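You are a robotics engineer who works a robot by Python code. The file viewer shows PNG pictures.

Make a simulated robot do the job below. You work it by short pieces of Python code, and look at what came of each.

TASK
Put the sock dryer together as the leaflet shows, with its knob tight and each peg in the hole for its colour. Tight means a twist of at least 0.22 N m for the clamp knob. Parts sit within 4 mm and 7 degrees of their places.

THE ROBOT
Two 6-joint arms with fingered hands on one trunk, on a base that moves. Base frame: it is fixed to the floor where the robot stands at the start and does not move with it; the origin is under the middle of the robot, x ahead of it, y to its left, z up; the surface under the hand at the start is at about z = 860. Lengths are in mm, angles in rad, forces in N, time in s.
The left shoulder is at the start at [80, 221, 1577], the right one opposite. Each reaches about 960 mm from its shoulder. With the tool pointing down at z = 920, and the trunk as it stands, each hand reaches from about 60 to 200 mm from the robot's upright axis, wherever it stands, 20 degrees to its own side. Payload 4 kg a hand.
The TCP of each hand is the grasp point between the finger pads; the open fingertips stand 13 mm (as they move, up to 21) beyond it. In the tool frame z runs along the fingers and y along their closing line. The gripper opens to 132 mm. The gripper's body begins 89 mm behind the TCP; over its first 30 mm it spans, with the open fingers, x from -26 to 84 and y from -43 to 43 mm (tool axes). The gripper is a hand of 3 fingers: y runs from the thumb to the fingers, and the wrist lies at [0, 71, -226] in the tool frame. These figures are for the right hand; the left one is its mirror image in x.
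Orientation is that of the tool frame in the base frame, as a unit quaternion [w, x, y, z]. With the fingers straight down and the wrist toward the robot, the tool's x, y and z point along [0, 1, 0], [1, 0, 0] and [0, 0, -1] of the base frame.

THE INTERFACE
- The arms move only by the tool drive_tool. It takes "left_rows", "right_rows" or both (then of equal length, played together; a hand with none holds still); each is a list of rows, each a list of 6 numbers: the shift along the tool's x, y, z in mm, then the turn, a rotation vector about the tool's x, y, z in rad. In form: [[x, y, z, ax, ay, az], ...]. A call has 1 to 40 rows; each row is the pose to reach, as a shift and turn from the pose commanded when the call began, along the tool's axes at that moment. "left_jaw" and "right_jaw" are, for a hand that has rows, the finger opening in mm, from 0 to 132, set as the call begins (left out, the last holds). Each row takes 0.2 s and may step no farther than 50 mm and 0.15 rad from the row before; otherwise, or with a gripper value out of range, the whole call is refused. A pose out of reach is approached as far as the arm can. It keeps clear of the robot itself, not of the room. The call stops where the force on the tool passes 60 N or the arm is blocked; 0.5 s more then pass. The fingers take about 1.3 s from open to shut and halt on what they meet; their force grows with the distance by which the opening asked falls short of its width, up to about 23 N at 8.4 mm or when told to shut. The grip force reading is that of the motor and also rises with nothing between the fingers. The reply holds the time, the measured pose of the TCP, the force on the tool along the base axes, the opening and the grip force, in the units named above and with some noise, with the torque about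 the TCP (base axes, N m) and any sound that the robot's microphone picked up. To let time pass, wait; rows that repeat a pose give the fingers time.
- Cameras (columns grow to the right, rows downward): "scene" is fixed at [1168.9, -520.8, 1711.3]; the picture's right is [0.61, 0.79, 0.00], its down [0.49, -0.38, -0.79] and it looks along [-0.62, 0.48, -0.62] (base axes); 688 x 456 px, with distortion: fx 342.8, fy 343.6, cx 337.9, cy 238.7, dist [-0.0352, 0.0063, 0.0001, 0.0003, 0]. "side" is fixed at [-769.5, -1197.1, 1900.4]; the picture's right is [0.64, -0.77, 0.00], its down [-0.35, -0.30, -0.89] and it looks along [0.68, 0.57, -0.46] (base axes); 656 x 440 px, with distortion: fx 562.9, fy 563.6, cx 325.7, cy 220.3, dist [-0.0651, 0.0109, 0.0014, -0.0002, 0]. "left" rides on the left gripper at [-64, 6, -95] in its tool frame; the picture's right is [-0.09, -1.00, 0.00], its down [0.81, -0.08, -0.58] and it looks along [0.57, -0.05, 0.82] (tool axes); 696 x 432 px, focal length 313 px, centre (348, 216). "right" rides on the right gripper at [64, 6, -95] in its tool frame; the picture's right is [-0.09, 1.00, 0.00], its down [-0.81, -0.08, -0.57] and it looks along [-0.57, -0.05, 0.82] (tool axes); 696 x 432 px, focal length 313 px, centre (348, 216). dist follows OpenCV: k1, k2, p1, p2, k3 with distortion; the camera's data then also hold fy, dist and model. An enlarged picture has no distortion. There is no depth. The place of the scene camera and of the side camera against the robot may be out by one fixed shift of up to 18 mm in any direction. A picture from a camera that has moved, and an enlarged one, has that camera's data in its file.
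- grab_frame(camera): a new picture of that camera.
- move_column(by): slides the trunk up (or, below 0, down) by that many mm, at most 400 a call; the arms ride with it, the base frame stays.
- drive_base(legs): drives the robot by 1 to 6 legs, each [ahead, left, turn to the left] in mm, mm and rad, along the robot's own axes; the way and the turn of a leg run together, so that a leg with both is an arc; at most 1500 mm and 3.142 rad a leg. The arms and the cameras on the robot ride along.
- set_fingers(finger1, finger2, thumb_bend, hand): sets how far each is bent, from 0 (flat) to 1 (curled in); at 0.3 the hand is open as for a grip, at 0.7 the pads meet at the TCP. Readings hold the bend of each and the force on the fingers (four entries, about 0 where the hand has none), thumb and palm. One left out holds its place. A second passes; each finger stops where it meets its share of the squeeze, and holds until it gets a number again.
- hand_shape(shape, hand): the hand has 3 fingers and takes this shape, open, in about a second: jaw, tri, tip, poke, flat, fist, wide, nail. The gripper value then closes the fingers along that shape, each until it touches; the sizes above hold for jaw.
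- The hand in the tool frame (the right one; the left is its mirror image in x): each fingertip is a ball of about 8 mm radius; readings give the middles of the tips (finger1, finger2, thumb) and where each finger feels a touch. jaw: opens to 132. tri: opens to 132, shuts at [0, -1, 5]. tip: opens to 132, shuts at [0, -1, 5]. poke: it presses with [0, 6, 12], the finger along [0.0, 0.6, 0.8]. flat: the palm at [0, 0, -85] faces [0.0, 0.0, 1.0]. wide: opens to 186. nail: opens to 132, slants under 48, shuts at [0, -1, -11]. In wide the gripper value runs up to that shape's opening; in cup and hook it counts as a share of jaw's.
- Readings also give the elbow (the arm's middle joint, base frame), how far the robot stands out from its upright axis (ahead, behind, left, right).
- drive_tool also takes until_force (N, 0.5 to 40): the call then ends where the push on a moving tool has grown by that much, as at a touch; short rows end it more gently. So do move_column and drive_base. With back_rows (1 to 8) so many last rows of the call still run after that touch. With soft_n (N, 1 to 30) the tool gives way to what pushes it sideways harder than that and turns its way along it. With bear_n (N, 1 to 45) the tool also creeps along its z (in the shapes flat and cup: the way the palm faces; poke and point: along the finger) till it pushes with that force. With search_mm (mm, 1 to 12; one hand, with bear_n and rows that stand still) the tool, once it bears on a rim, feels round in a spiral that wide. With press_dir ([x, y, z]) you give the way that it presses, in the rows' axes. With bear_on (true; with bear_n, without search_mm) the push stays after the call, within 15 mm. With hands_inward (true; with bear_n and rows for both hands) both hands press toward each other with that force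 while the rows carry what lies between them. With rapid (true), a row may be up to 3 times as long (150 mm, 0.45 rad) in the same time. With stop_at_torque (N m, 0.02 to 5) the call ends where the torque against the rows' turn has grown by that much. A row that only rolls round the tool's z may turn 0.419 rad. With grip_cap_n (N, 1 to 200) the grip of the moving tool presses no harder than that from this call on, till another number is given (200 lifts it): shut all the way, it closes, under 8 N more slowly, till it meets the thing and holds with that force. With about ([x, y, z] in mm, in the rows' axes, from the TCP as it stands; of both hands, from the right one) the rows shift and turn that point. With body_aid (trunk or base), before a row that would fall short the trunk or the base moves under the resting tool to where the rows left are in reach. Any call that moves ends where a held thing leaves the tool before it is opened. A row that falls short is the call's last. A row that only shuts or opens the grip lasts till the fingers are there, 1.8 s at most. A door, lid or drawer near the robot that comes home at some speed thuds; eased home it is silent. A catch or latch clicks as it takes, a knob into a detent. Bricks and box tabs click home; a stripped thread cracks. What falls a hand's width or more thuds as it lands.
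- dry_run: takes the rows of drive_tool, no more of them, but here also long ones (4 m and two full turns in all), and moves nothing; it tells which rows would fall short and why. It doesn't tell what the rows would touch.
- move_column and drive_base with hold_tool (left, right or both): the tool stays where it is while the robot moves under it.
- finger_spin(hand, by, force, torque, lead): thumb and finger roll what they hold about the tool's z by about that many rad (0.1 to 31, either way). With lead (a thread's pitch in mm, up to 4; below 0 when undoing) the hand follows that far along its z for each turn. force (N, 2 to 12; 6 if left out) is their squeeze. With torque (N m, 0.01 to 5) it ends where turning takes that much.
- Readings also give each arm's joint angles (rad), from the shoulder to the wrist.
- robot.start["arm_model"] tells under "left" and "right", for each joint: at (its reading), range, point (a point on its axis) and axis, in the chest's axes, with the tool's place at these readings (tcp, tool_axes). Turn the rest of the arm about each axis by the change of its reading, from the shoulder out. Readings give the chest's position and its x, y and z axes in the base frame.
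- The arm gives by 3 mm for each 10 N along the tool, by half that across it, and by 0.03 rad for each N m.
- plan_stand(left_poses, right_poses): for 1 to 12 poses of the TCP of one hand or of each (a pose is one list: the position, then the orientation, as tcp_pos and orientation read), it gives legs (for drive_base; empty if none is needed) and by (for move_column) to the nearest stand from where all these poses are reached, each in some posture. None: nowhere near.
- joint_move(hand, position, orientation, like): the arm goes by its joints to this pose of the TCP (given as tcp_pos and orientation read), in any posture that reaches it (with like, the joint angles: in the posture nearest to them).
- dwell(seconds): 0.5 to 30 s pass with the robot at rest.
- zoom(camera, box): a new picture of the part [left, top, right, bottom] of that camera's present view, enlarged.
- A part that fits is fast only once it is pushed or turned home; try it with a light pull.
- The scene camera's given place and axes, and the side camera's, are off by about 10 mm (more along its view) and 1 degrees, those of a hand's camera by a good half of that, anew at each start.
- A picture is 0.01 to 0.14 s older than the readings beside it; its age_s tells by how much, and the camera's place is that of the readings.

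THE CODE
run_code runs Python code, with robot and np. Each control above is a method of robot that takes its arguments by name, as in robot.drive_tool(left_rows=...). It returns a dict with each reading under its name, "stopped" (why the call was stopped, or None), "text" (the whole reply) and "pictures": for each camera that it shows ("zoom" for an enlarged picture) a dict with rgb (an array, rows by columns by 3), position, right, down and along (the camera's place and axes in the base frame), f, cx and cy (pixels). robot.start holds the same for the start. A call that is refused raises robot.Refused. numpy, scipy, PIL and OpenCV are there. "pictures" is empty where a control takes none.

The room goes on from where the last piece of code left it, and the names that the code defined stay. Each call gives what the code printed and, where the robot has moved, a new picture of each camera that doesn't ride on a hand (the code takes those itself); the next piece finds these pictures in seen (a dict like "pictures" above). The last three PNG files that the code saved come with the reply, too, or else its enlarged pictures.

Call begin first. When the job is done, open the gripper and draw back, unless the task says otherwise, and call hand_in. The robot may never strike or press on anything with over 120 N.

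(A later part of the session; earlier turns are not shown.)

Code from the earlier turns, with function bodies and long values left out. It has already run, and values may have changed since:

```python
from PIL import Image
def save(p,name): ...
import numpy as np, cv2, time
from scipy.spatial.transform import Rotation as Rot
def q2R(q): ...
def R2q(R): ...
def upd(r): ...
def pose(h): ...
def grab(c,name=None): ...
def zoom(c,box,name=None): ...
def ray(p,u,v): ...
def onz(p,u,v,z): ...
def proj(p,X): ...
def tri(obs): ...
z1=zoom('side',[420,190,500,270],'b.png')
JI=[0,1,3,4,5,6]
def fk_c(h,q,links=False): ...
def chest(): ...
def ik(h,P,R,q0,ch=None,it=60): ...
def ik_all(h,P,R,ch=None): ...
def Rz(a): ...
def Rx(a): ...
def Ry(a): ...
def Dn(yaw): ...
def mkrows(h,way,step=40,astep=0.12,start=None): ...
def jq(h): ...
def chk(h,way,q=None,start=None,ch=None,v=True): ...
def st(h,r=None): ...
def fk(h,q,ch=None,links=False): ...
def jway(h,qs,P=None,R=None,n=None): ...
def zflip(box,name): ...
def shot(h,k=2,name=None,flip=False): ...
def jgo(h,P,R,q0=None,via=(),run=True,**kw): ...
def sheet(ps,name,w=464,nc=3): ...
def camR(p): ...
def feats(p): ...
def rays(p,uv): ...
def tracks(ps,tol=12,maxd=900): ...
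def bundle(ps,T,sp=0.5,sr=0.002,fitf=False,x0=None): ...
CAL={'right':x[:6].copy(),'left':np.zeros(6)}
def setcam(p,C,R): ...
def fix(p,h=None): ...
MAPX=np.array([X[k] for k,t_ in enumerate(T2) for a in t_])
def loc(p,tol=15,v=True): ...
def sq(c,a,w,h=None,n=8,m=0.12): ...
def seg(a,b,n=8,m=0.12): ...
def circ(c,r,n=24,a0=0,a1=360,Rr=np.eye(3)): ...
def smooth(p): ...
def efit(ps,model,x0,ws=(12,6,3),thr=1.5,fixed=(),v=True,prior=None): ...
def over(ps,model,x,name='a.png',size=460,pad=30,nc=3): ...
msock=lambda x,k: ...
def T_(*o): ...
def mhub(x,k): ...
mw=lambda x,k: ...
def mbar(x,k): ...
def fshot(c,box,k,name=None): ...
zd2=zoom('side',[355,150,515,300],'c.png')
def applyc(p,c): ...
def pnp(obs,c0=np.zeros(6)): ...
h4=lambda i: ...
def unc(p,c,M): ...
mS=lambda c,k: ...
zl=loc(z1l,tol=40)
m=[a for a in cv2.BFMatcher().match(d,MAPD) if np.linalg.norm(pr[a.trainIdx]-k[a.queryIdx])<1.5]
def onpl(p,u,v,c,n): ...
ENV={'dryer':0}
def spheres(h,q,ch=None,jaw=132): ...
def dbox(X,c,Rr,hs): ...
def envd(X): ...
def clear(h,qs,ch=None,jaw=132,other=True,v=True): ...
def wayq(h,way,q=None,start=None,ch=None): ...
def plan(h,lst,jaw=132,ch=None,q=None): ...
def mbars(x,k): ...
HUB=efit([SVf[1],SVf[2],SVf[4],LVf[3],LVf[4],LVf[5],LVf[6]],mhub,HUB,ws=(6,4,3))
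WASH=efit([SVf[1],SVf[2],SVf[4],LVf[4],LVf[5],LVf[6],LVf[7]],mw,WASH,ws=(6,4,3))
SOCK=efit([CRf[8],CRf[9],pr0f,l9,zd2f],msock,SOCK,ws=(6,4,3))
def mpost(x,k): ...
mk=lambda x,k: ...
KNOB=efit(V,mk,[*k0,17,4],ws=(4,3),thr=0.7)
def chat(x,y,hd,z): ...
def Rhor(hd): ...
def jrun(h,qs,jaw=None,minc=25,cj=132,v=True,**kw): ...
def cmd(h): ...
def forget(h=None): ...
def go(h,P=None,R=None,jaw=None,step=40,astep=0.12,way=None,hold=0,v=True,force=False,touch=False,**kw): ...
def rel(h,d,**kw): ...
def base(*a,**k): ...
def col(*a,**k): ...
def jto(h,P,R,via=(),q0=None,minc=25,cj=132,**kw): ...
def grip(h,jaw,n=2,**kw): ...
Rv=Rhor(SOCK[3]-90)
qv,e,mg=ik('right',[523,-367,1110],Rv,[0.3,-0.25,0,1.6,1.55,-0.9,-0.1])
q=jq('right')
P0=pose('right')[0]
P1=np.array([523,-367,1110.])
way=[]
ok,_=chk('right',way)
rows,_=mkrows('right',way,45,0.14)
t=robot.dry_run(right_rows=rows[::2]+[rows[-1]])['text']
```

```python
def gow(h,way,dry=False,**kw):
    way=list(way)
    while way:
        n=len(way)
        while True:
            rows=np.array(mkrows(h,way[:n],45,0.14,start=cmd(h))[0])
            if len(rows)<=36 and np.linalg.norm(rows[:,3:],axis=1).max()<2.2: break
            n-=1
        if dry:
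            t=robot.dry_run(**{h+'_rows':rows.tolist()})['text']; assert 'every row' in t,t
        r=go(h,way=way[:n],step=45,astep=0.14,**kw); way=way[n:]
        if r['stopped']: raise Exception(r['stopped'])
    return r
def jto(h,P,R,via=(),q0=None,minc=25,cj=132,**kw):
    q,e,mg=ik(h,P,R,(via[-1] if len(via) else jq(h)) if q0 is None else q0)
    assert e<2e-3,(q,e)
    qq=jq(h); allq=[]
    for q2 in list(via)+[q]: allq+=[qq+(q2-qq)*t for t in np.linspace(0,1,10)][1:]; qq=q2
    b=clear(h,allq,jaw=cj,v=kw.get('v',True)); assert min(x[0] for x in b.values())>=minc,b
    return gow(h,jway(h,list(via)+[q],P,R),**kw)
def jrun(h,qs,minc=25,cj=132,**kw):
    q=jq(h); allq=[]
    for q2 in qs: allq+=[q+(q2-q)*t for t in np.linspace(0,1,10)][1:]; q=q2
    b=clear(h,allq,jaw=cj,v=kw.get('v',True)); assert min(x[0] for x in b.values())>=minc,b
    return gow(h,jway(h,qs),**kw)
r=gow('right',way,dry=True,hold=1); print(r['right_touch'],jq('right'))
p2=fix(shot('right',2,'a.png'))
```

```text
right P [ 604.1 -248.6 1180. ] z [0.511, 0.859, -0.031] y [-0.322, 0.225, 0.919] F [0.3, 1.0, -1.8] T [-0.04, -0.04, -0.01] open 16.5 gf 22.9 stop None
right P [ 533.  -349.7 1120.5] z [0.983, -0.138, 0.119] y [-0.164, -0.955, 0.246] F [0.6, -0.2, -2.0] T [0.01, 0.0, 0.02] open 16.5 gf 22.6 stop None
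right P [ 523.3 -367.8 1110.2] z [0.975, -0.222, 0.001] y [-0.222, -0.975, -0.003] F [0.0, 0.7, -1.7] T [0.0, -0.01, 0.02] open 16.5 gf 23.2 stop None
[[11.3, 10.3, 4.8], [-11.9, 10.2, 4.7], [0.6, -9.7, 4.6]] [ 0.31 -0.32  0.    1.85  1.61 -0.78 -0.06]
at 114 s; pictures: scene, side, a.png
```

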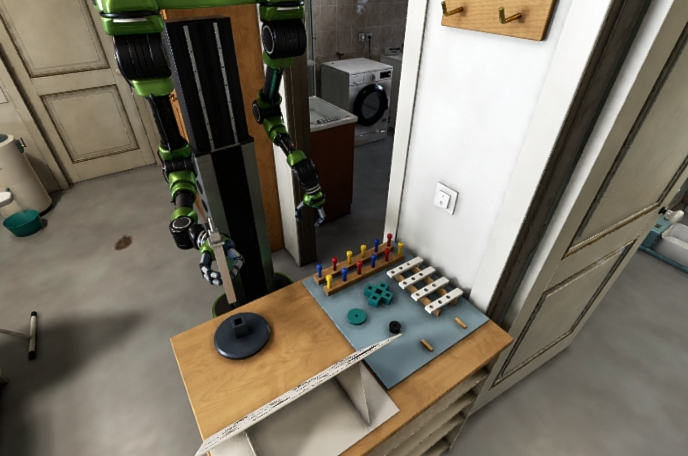

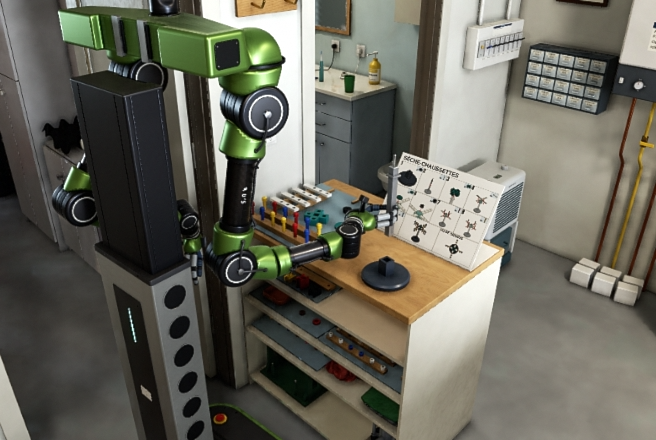

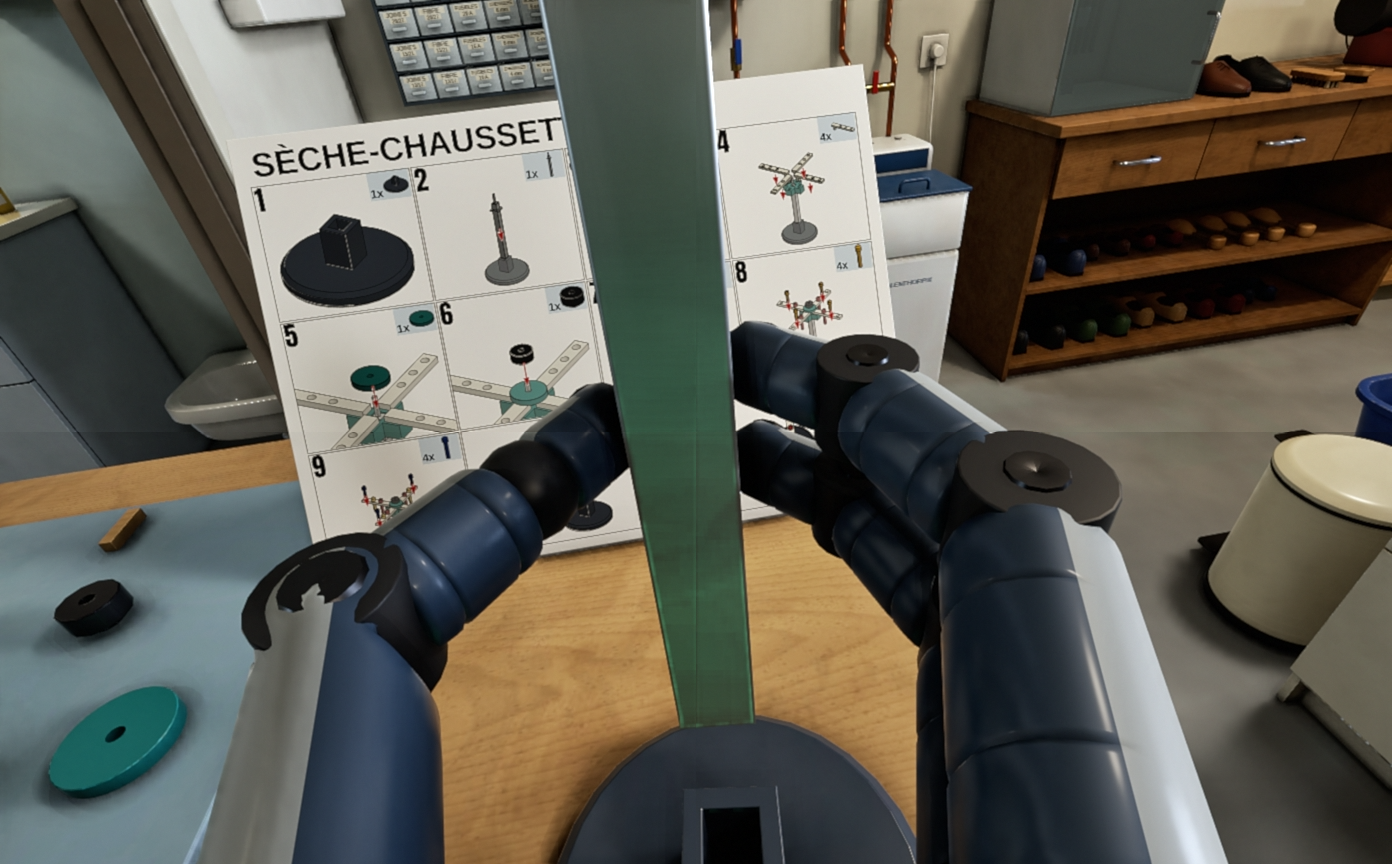

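```python
go('right',[522,-367,1036],Rv,hold=2)
def zat(c,X,hw,name=None):
    p0=applyc(robot.start['pictures'][c],CAL[c]); uv=proj(p0,np.array(X,float)); 
    d=(np.array(X)-p0['position'])@p0['along']; w=hw*p0['f']/d
    W,H=(688,456) if c=='scene' else (656,440)
    ww=max(w*W/H,W/12); hh=ww*H/W
    l=min(max(uv[0]-ww,0),W-2*ww); t=min(max(uv[1]-hh,0),H-2*hh)
    p=zoom(c,[l,t,l+2*ww,t+2*hh],name); p['hand']=c; p['raw']=dict(p); return fix(p)
za=zat('scene',[523,-367,1060],170); zb=zat('side',[523,-367,1060],170)
za2=zat('scene',[523,-367,940],60); zb2=zat('side',[523,-367,940],60)
p2=fix(shot('right',2))
def cat(ps,name,nc=2):
    ims=[cv2.resize(p['rgb'],(690,int(690*p['rgb'].shape[0]/p['rgb'].shape[1])),interpolation=cv2.INTER_AREA) for p in ps]
    H=max(i.shape[0] for i in ims); ims=[np.pad(i,((0,H-i.shape[0]),(0,0),(0,0))) for i in ims]
    while len(ims)%nc: ims.append(ims[0]*0)
    Image.fromarray(np.vstack([np.hstack(ims[i:i+nc]) for i in range(0,len(ims),nc)])).save(name)
cat([za,zb,za2,zb2,p2],'a.png')
```

```text
right P [ 521.5 -367.3 1034.9] z [0.973, -0.23, 0.004] y [-0.23, -0.973, -0.0] F [-0.3, 0.6, -2.4] T [-0.05, -0.03, -0.02] open 16.5 gf 23.2 stop None
at 115 s; pictures: scene, side, a.png
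```

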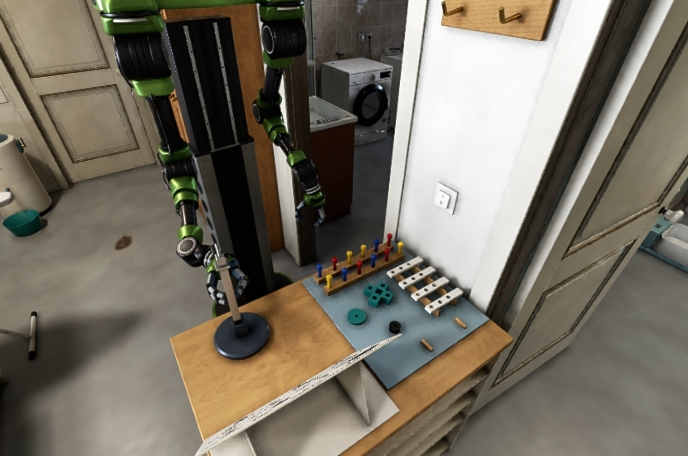

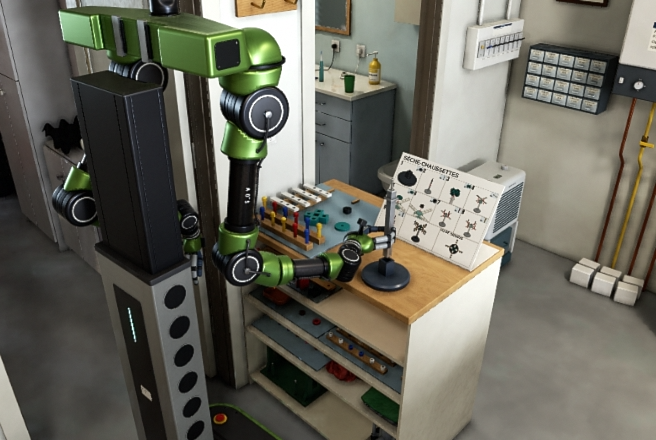

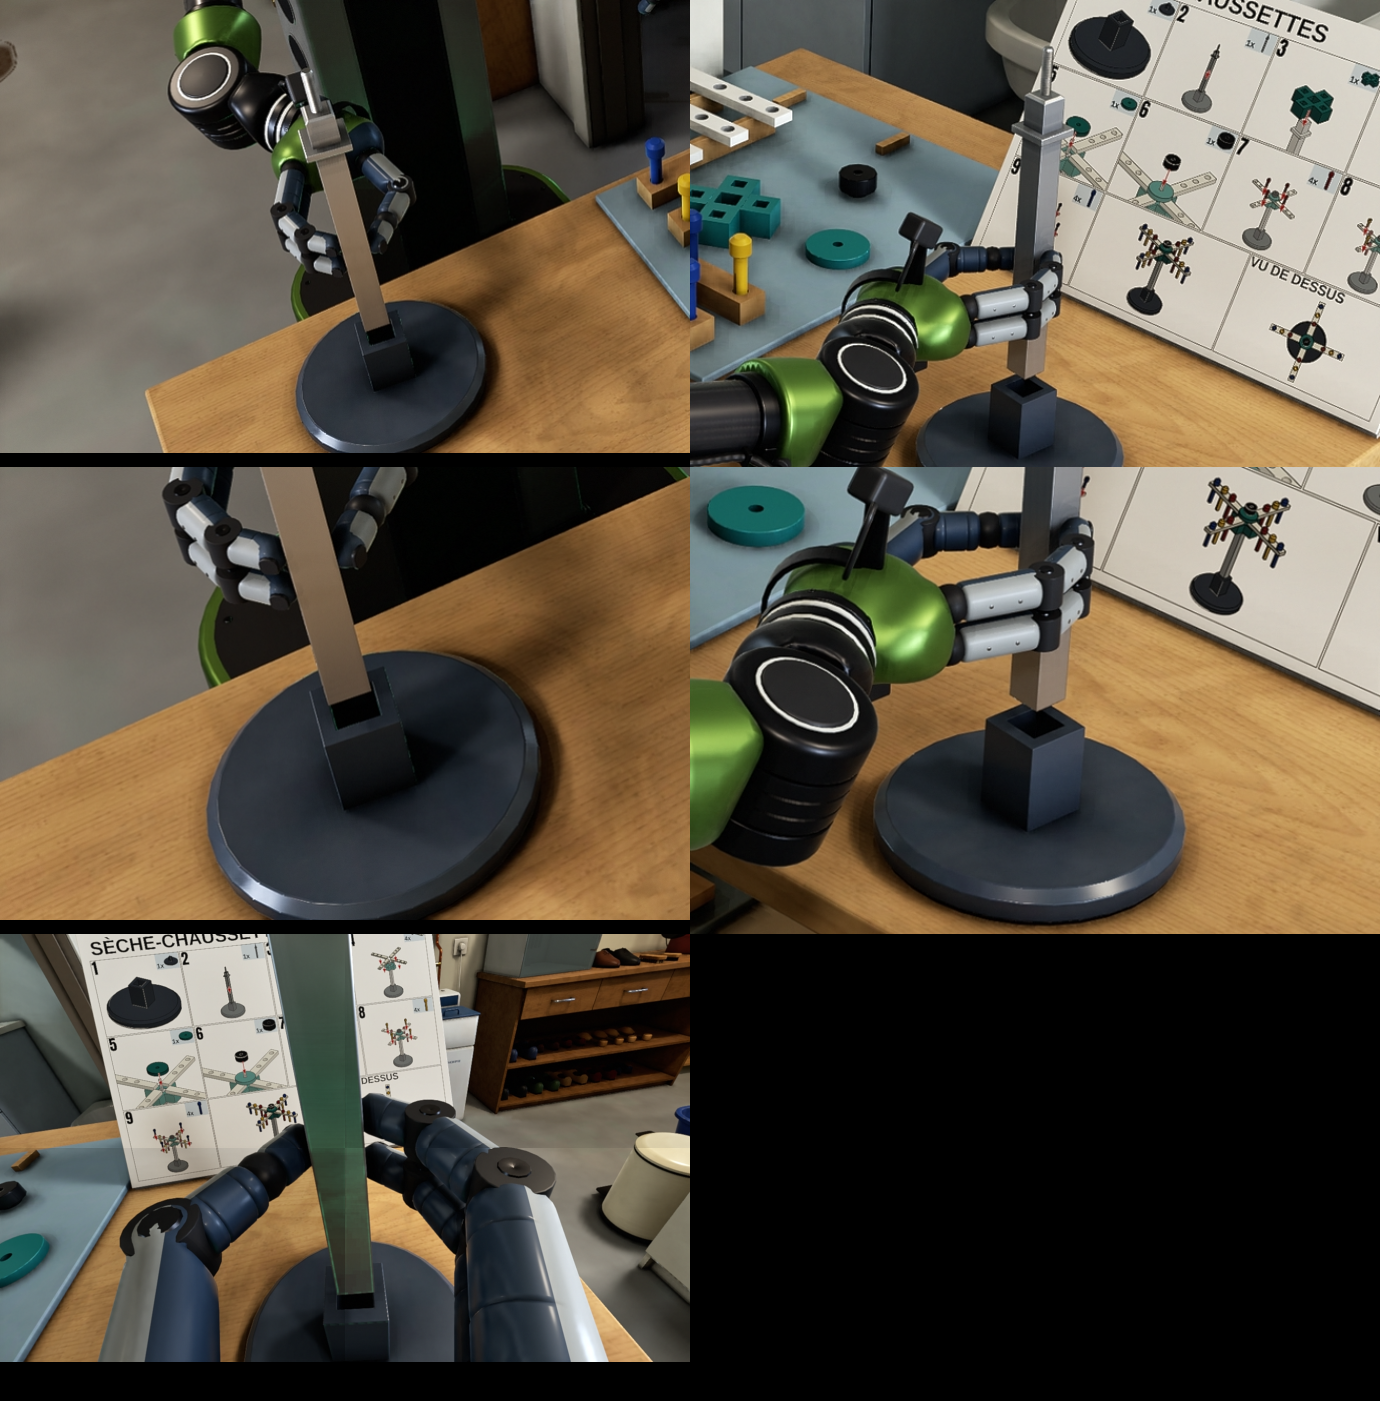

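```python
def boxe(c,R,lo,hi,cam,dens=6,skip=(),ref=None):
    # visible edges of box [lo,hi] in frame (c,R); visibility from ref pose (fixed so the point count stays)
    c0,R0=ref if ref is not None else (c,R); o=R0.T@(np.array(cam)-c0); b=np.array([lo,hi],float); out=[]
    vis=lambda ax,s: (o[ax]-b[s,ax])*(2*s-1)>0
    for ax in range(3):
        a1,a2=[a for a in range(3) if a!=ax]
        for s1 in (0,1):
            for s2 in (0,1):
                if (a1,s1) in skip or (a2,s2) in skip: continue
                if vis(a1,s1) or vis(a2,s2):
                    A=np.zeros(3);A[a1]=b[s1,a1];A[a2]=b[s2,a2];B=A.copy();A[ax]=b[0,ax];B[ax]=b[1,ax]
                    L=B[ax]-A[ax]; out.append(seg(c+R@A,c+R@B,int(min(20,max(2,L/dens))),min(0.25,2.5/L)))
    return np.vstack(out) if out else np.zeros((0,6))
def P6(x,R0): return np.array(x[:3]),Rot.from_rotvec(np.radians(x[3:6])).as_matrix()@R0
RS=Rz(SOCK[3]-90); sockbox=lambda p: np.vstack([boxe(SOCK[:3],RS,[-18,-18,-46],[18,18,0],p['position'],4,skip=[(2,0)]),sq(SOCK[:3],SOCK[3],SOCK[5],n=4)])
zz=[zb['raw'],zb2['raw'],zd2,z1]
k,d=feats(zl); MM=np.array([MAPX[a.trainIdx] for a in m]); UU=np.array([k[a.queryIdx] for a in m])
Ms=[np.vstack([mw(WASH,0),mk(KNOB,0),mhub(HUB,0)]),np.vstack([mw(WASH,0),sockbox(zb)]),sockbox(zb)]
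cD=efit(zz[:3],lambda c,k: unc(zz[k],c,Ms[k]),CAL['side'],ws=(8,5,3),prior=[3,3,3,1,1,1])
print('leaf res',np.median(proj(applyc(z1,cD),MM)-UU,0))
CAL['side']=cD; zb=fix(zb['raw']); zb2=fix(zb2['raw'])
def mpostv(V,ref):
    def f(x,k):
        c,R=P6(x,RS); cam=V[k]['position']
        o=[boxe(c,R,[-10,-10,0],[10,10,199],cam,5,skip=[(2,1)],ref=ref)]
        if V[k]['hand'] in('scene','side'): o+=[boxe(c,R,[-16,-16,200],[16,16,206],cam,5,ref=ref),boxe(c,R,[-10,-10,206],[10,10,231.6],cam,5,skip=[(2,0)],ref=ref)]
        return np.vstack(o)
    return f
p2l=loc(p2)
V=[za,zb,za2,zb2,p2l]; x0=[521,-367,945,0,2,0]; f=mpostv(V,P6(x0,RS))
xp=efit(V,f,x0,ws=(12,8,5,3)); over(V[:4],lambda x,k: np.vstack([f(x,k),sockbox(V[k])]) if k<2 else np.vstack([f(x,k)[f(x,k)[:,2]<975],sockbox(V[k])]),xp,'a.png',size=690,nc=2)
```

```text
fit [-9.73  6.63  7.43 -3.92  1.47 -3.3 ] n 388 med 0.24 inl 0.95
leaf res [-0.1   2.03]
loc n 525 d [-0.51 -0.16  0.04 -0.09 -0.26  0.07] med 0.14
fit [ 522.11 -367.83  946.51   -0.21    0.14   -0.26] n 360 med 0.45 inl 0.81
at 115 s; pictures: a.png
```

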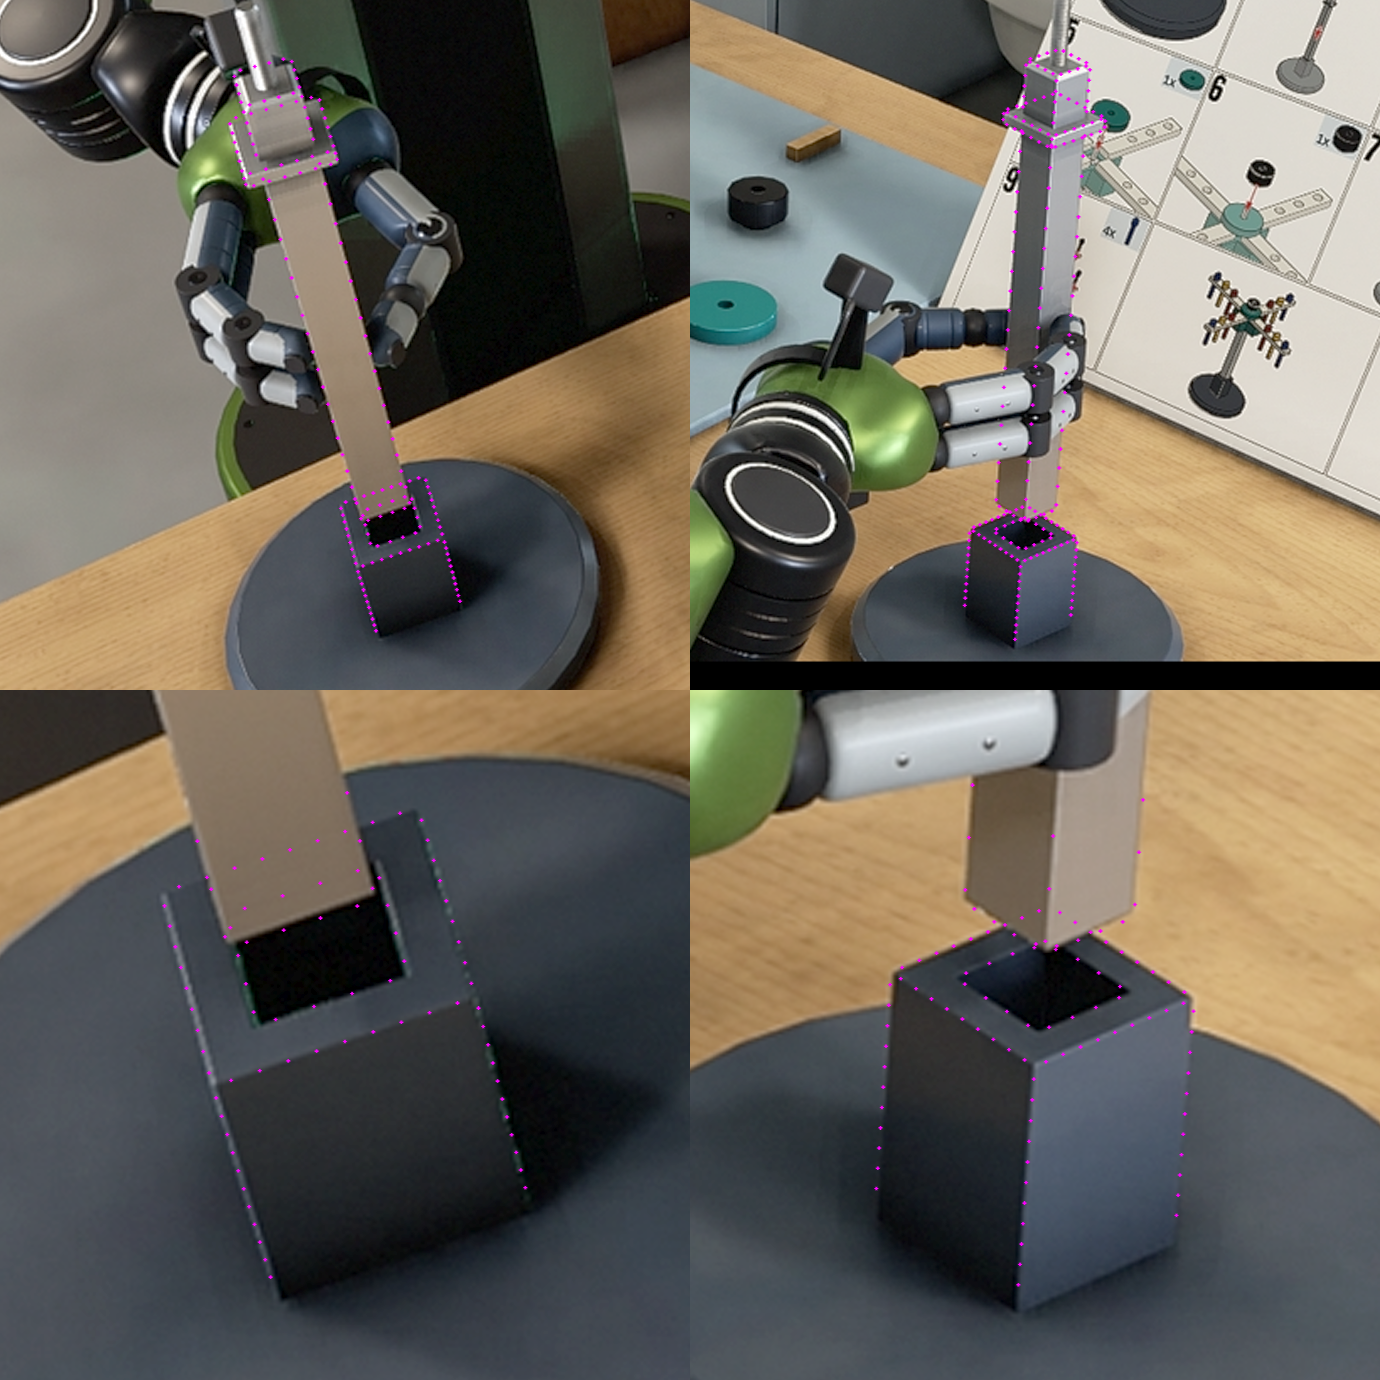

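```python
Pm,_=pose('right'); off=Pm-xp[:3]; print(off,cmd('right')[0])
Pt=SOCK[:3]+off
go('right',Pt+[0,0,4],Rv,step=6)
r=go('right',Pt+[0,0,-8],Rv,step=2,until_force=3)
print(r['text'][:300]); print(pose('right')[0]-Pt)
za2=zat('scene',[523,-367,940],60); zb2=zat('side',[523,-367,940],60); cat([za2,zb2],'a.png')
```

```text
[-0.61  0.53 88.39] [ 521.86 -367.08 1035.7 ]
right P [ 522.3 -367.6 1023.7] z [0.972, -0.233, -0.0] y [-0.233, -0.972, -0.003] F [-0.9, -0.6, -1.5] T [-0.03, 0.01, -0.02] open 16.5 gf 23.6 stop None
right P [ 523.3 -365.4 1012.3] z [0.972, -0.233, -0.0] y [-0.233, -0.972, -0.003] F [-0.4, -0.2, -0.9] T [0.02, -0.02, 0.02] open 16.5 gf 23.1 stop None
clock: 117.4
left_tcp_pos: [140.6, 123.6, 843.2]
left_orientation: [0.128, 0.884, -0.448, -0.037]
left_wrist_force: [0.2, -0.3, 0.4]
left_ft_torque: [0.01, -0.02, -0.01]
left_opening: 59.8
left_gripper_force: 0.0
left_shape: jaw
left_bend: [0.52, 0.52, 0.52]
left_finger forces: [0.0, 0.0, 0.1, 0.1, 
[ 0.68  1.01 -6.78]
at 117 s; pictures: scene, side, a.png
```

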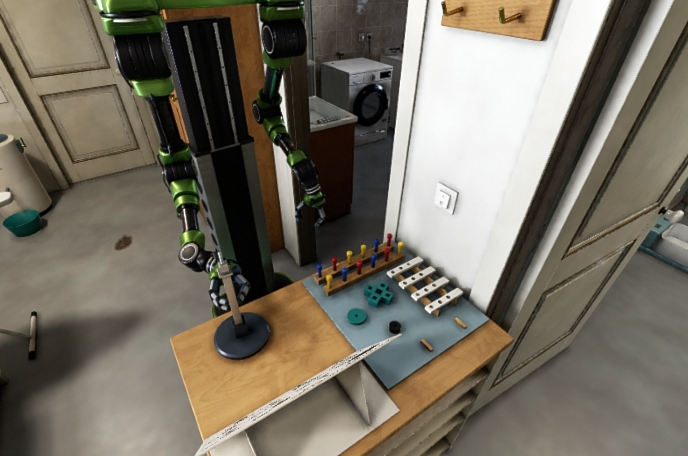

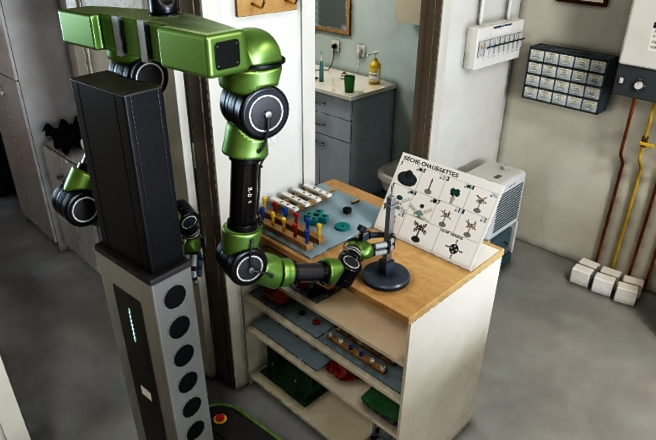

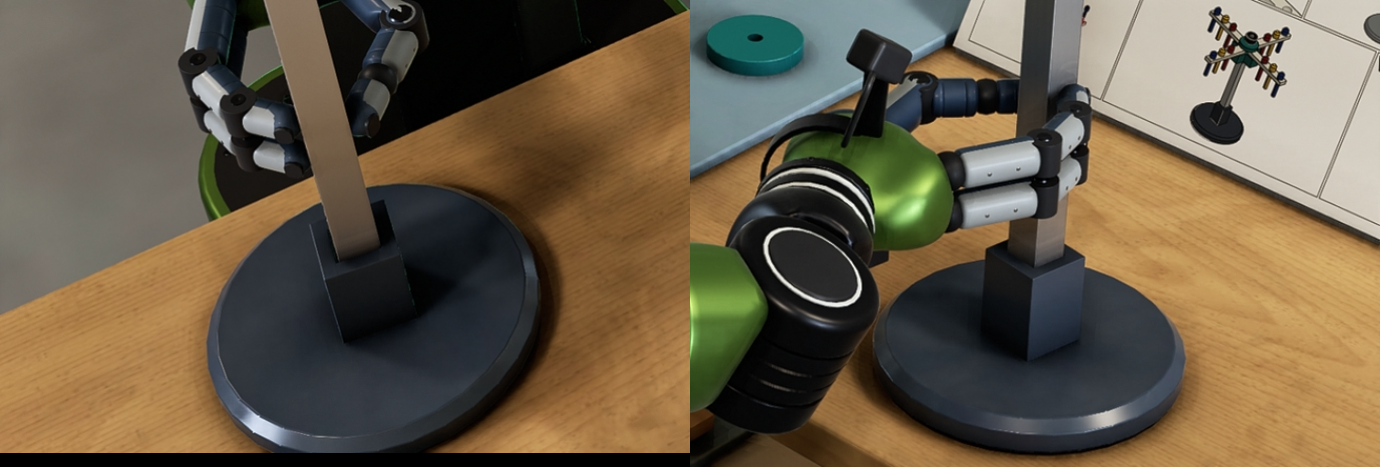

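```python
r=go('right',Pt+[0,0,-60],Rv,step=3,until_force=8,touch=True)
print(pose('right')[0]-Pt, r['right_touch'], [l for l in r['text'].split('\n') if 'sound' in l or 'hear' in l])
r=upd(robot.dwell(seconds=0.5)); print(r['right_mean force'])
za2=zat('scene',[523,-367,940],60); zb2=zat('side',[523,-367,940],60); cat([za2,zb2],'a.png')
```

```text
right P [ 522.4 -366.3  970.3] z [0.973, -0.232, -0.004] y [-0.232, -0.973, 0.005] F [-0.8, 0.9, 2.5] T [0.04, -0.02, 0.0] open 16.5 gf 23.3 stop stopped in row 18 (right hand): the force on the tool changed by as much as was asked; the commanded pose now lies on the row's line, as far along as the tool got
[ -0.22   0.11 -48.78] [[11.1, 8.9, 5.3], [-11.3, 10.0, 5.4], [0.5, -10.6, 3.6]] []
[-0.67, -0.07, 1.71]
at 122 s; pictures: scene, side, a.png
```

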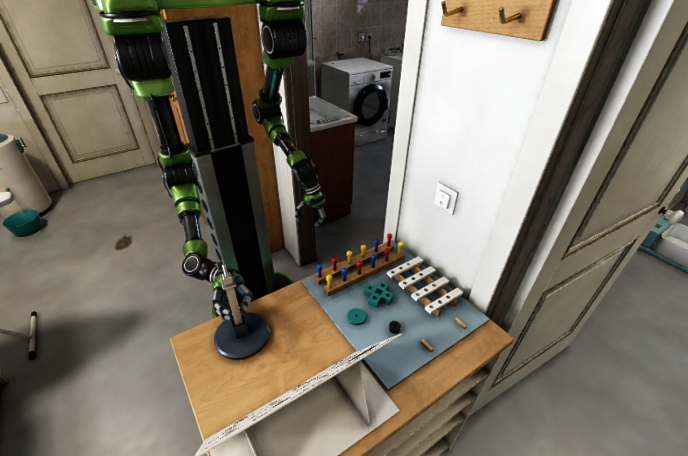

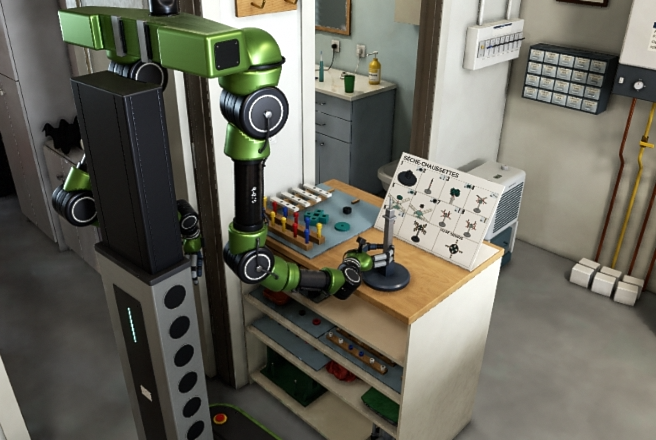

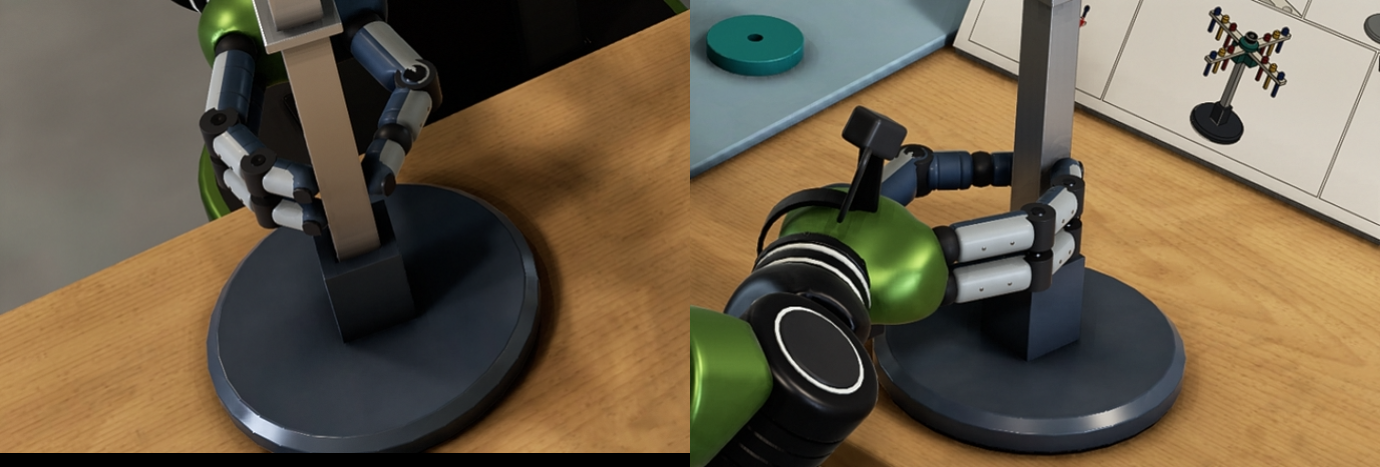

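```python
r=rel('right',[0,0,-6],step=1,until_force=12,touch=True); print(pose('right')[0]-Pt)
grip('right',60,3)
P,R=cmd('right'); go('right',P-R[:,2]*70+[0,0,40],R)
ENV['dryer']=1
za=zat('scene',[523,-367,1020],150); zb=zat('side',[523,-367,1020],150)
V=[za,zb]; x0=[523.2,-367,882,0,0,0]; f=mpostv(V,P6(x0,RS))
xp=efit(V,f,x0,ws=(6,4,3)); over(V,lambda x,k: np.vstack([f(x,k),sockbox(V[k])]),xp,'a.png',size=690,nc=2,pad=60)
```

```text
right P [ 522.8 -366.5  968.7] z [0.973, -0.232, 0.005] y [-0.232, -0.973, 0.004] F [-1.8, -0.6, 10.7] T [-0.04, -0.06, 0.02] open 16.5 gf 22.9 stop None
[  0.18  -0.09 -50.38]
right P [ 524.4 -367.3  970.6] z [0.973, -0.232, 0.005] y [-0.232, -0.973, 0.004] F [0.3, -0.2, 0.0] T [0.01, 0.02, -0.03] open 59.3 gf 0.0 stop None
  tips [[12.4, 37.5, 4.5], [-11.3, 36.6, 5.2], [-0.5, -39.0, 3.4]] [0.0, 0.0, 0.0, 0.0, 0.0, 0.1]
right P [ 458.2 -353.8 1002.9] z [0.972, -0.233, -0.003] y [-0.233, -0.972, 0.0] F [0.4, -0.2, 0.2] T [0.0, -0.03, 0.0] open 59.3 gf 0.1 stop None
fit [ 523.61 -366.85  881.94    0.01   -0.34   -1.1 ] n 229 med 0.31 inl 0.83
at 128 s; pictures: scene, side, a.png
```

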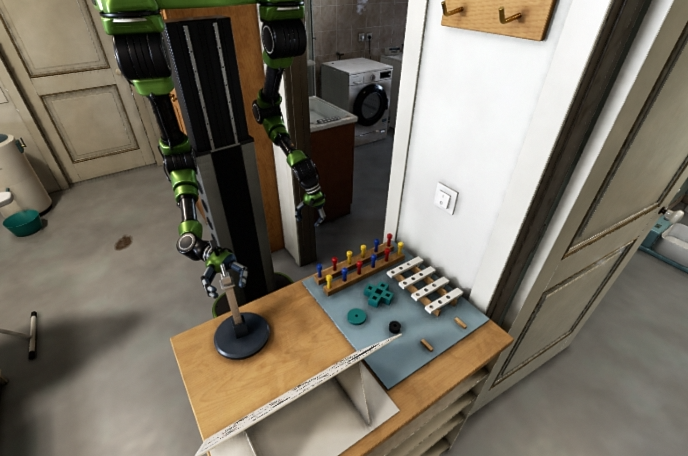

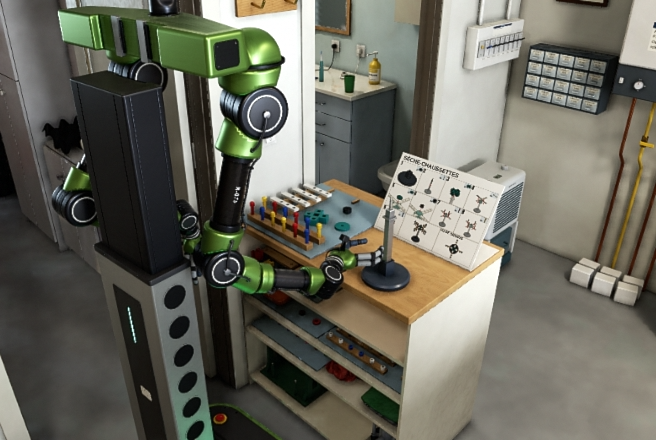

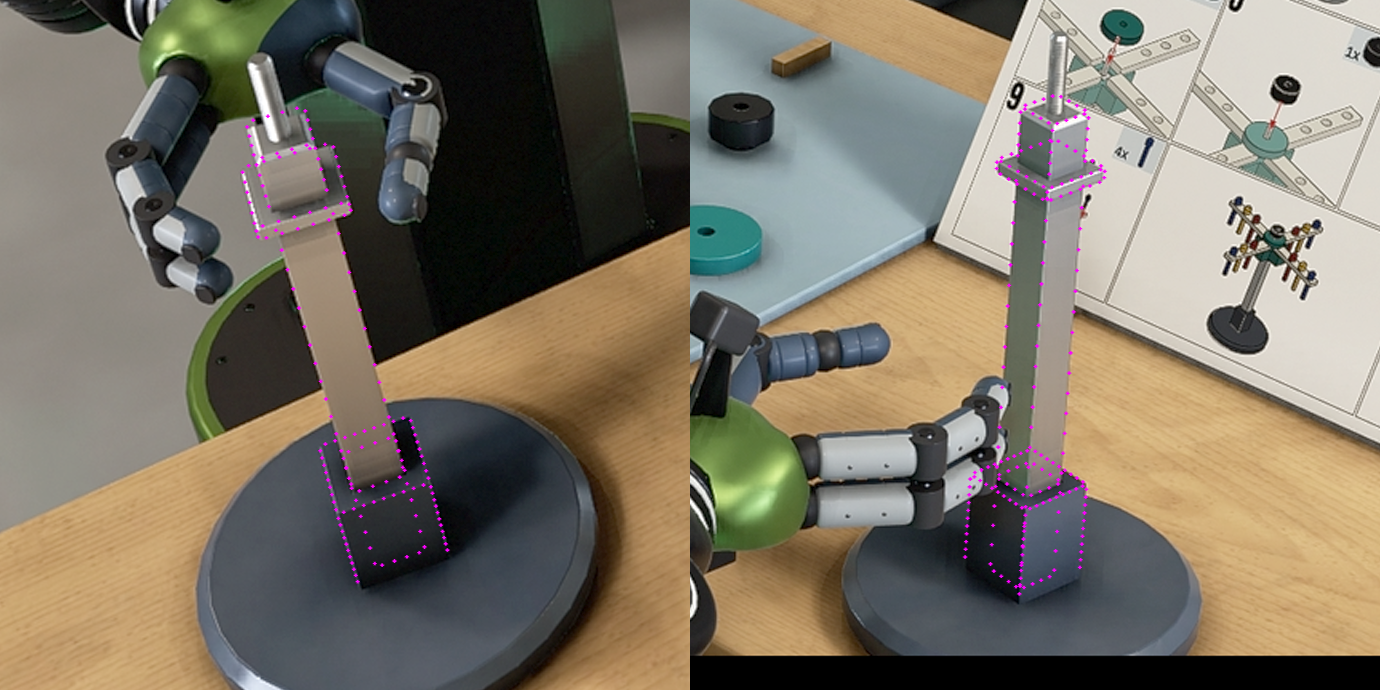

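```python
print(jq('right'))
qtR=np.array([0.25,-0.85,0,1.9,1.5,-0.6,-0.3])
q=jq('right')
for t in np.linspace(0,1,5):
    P,R,pts=fk('right',q+(qtR-q)*t,None,True); print(P,R[:,2],pts[3],pts[5])
ch=chat(70,-85,0,1528); clear('right',[qtR],ch,60)
for yaw in (202.3,112.3):
    for q,mg in ik_all('left',[660,49,886],Dn(yaw),ch): print(yaw,q[JI],round(mg,2)); clear('left',[q],ch,other=False)
for yaw in (256.7,166.7,76.7):
    for q,mg in ik_all('left',[522,-367,1160],Dn(yaw),ch): print(yaw,q[JI],round(mg,2)); clear('left',[q],ch,other=False)
```

```text
[ 0.34 -0.4   0.    1.58  1.92 -0.87 -0.52]
[ 453.87 -352.64  999.42] [ 0.97 -0.23  0.  ] [ -67.65 -269.02 1167.96] [ 217.95 -368.9  1004.2 ]
[ 410.63 -335.49  976.71] [ 0.97 -0.24 -0.1 ] [-106.14 -258.96 1182.57] [ 176.23 -351.01 1008.93]
[ 365.64 -323.09  960.91] [ 0.95 -0.25 -0.18] [-143.28 -251.06 1201.54] [ 135.34 -335.4  1018.2 ]
[ 320.21 -315.33  952.36] [ 0.93 -0.27 -0.26] [-178.54 -245.37 1224.61] [  95.84 -322.09 1031.78]
[ 275.6  -311.9   951.18] [ 0.9  -0.29 -0.32] [-211.38 -241.85 1251.52] [  58.26 -311.11 1049.39]
  clear {'table': (66, 'finger')}
202.3 [-0.26  0.22  1.3  -0.48 -0.99 -2.34] 0.66
  clear {'table': (7, 'finger'), 'pegs': (9, 'finger')}
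202.3 [-0.26  0.22  1.31  2.66  0.99  0.8 ] 0.2
  clear {'table': (7, 'finger'), 'pegs': (9, 'finger')}
112.3 [-0.05  0.29  1.2   0.66 -1.23  1.87] 0.77
  clear {'table': (7, 'finger'), 'pegs': (34, 'finger')}
112.3 [-0.05  0.29  1.2  -2.48  1.23 -1.27] 0.39
  clear {'table': (7, 'finger'), 'pegs': (34, 'finger')}
166.7 [-1.02  0.65  1.43 -0.47 -1.56 -2.48] 0.45
  clear {'post': (49, 'finger')}
166.7 [-1.02  0.65  1.43  2.67  1.56  0.66] 0.19
  clear {'post': (49, 'finger')}
76.7 [-0.85  0.68  1.39  0.56 -1.61  2.34] 0.4
  clear {'post': (50, 'finger')}
76.7 [-0.85  0.68  1.39 -2.59  1.61 -0.8 ] 0.28
  clear {'post': (50, 'finger')}
at 128 s; pictures: none, as the robot has not moved
```

```python
jrun('right',[qtR],cj=60)
jrun('left',[np.array([-0.15,-0.6,0,2.4,-0.4,-1.1,-2.2])],cj=60)
base(70,-85,0)
RH=Dn(HUB[3]+180)
r=jto('left',[HUB[0],HUB[1],980],RH,via=[np.array([-0.25,-0.1,0,2.2,-0.45,-1.2,-2.3])],jaw=112,hold=2)
p=fix(shot('left',2,'a.png'))
x=efit([p],mhub,HUB,ws=(8,5,3),fixed=(2,4,5,6,7,8)); over([p],mhub,x,'b.png')
```

```text
clear {'post': (65, 'finger')}
right P [ 458.  -353.5 1003. ] z [0.973, -0.23, -0.002] y [-0.23, -0.973, 0.003] F [-0.2, 0.5, 0.6] T [0.0, 0.0, 0.0] open 59.3 gf 0.1 stop None
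  clear {}
left P [ 301.9  109.9 1024.2] z [0.211, -0.18, -0.961] y [-0.798, -0.6, -0.063] F [0.7, 0.1, -0.4] T [-0.03, -0.01, 0.03] open 59.7 gf 0.1 stop None
base [69.7, -87.7, 0.002] [72.3, -85.1, 1528.5] None
  clear {'pegs': (29, 'finger')}
left P [663.7  49.8 978.9] z [-0.006, 0.002, -1.0] y [-0.928, -0.373, 0.005] F [0.8, -0.2, 0.3] T [0.0, 0.0, -0.01] open 113.3 gf 0.1 stop None
fit [661.37  49.34 893.73  22.32  44.91  32.12  20.79  31.08  12.39] n 124 med 0.23 inl 0.98
at 135 s; pictures: scene, side, a.png, b.png
```

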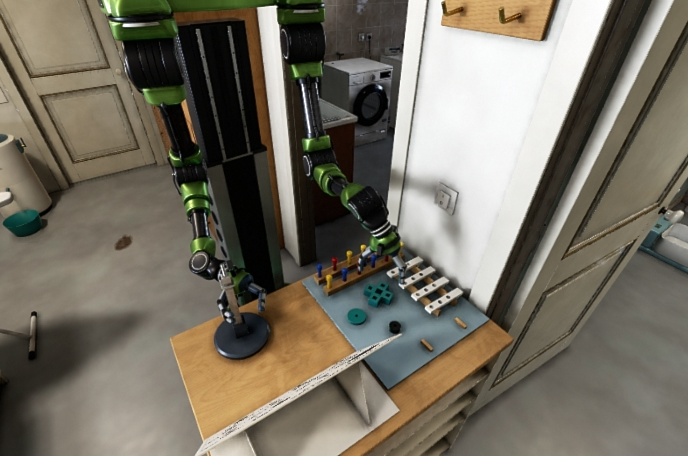

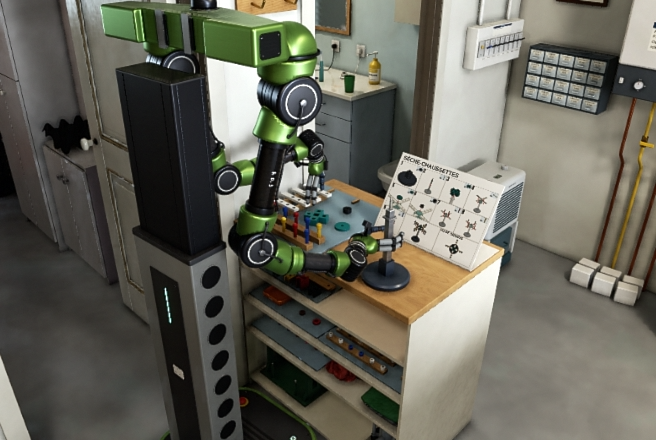

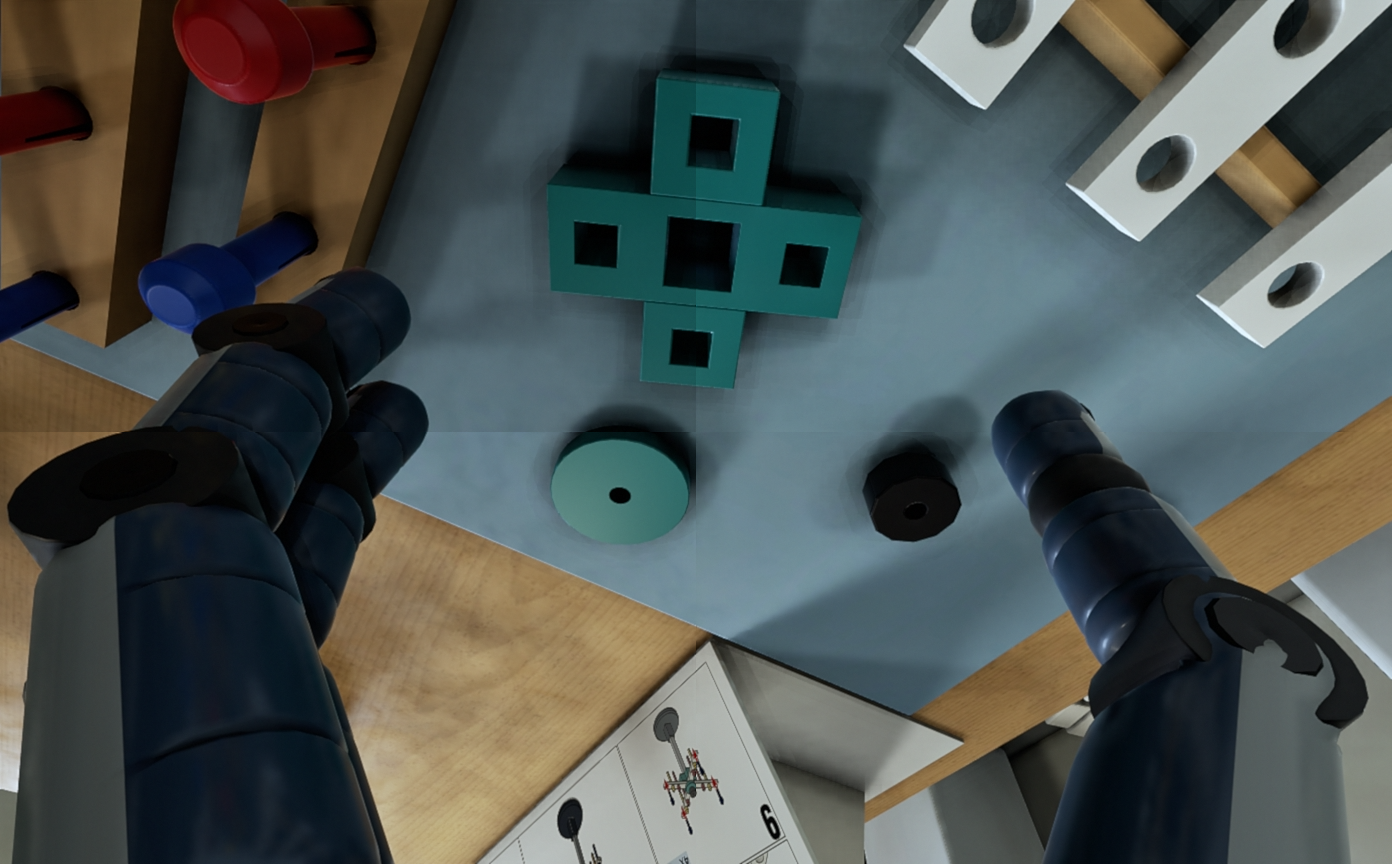

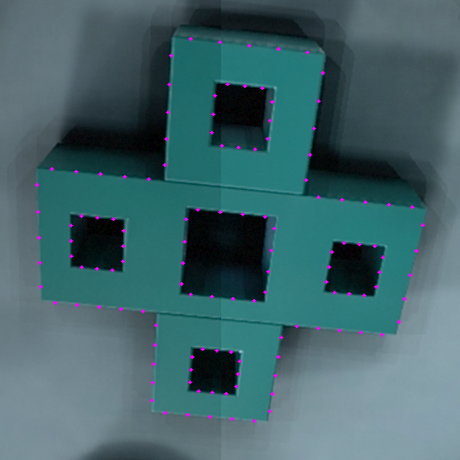

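```python
r=upd(robot.dwell(seconds=0.5)); st('right'); print(r['right_mean force'],r['right_finger forces'],r.get('right_touch'),jq('right'))
P,R=pose('right'); print('post in tool frame',R.T@(np.array([523,-367,P[2]])-P))
za=zat('scene',[523,-367,1020],150); zb=zat('side',[523,-367,1020],150)
V=[za,zb]; f=mpostv(V,P6(xp,RS))
over(V,lambda x,k: np.vstack([f(x,k),sockbox(V[k])]),xp,'a.png',size=690,nc=2,pad=60)
p=grab('right','b.png')
```

```text
right P [ 569.5 -351.4 1002.1] z [0.974, -0.228, -0.004] y [-0.228, -0.974, 0.003] F [0.3, 0.4, 1.0] T [0.0, 0.03, -0.03] open 59.3 gf 0.2 stop None
[0.11, 0.18, -0.25] [0.1, 0.0, 0.0, 0.1, 0.1, 0.0] None [ 0.33 -0.4   0.    1.58  1.92 -0.87 -0.52]
post in tool frame [ -0.25  25.77 -41.73]
at 135 s; pictures: scene, side, a.png, b.png
```

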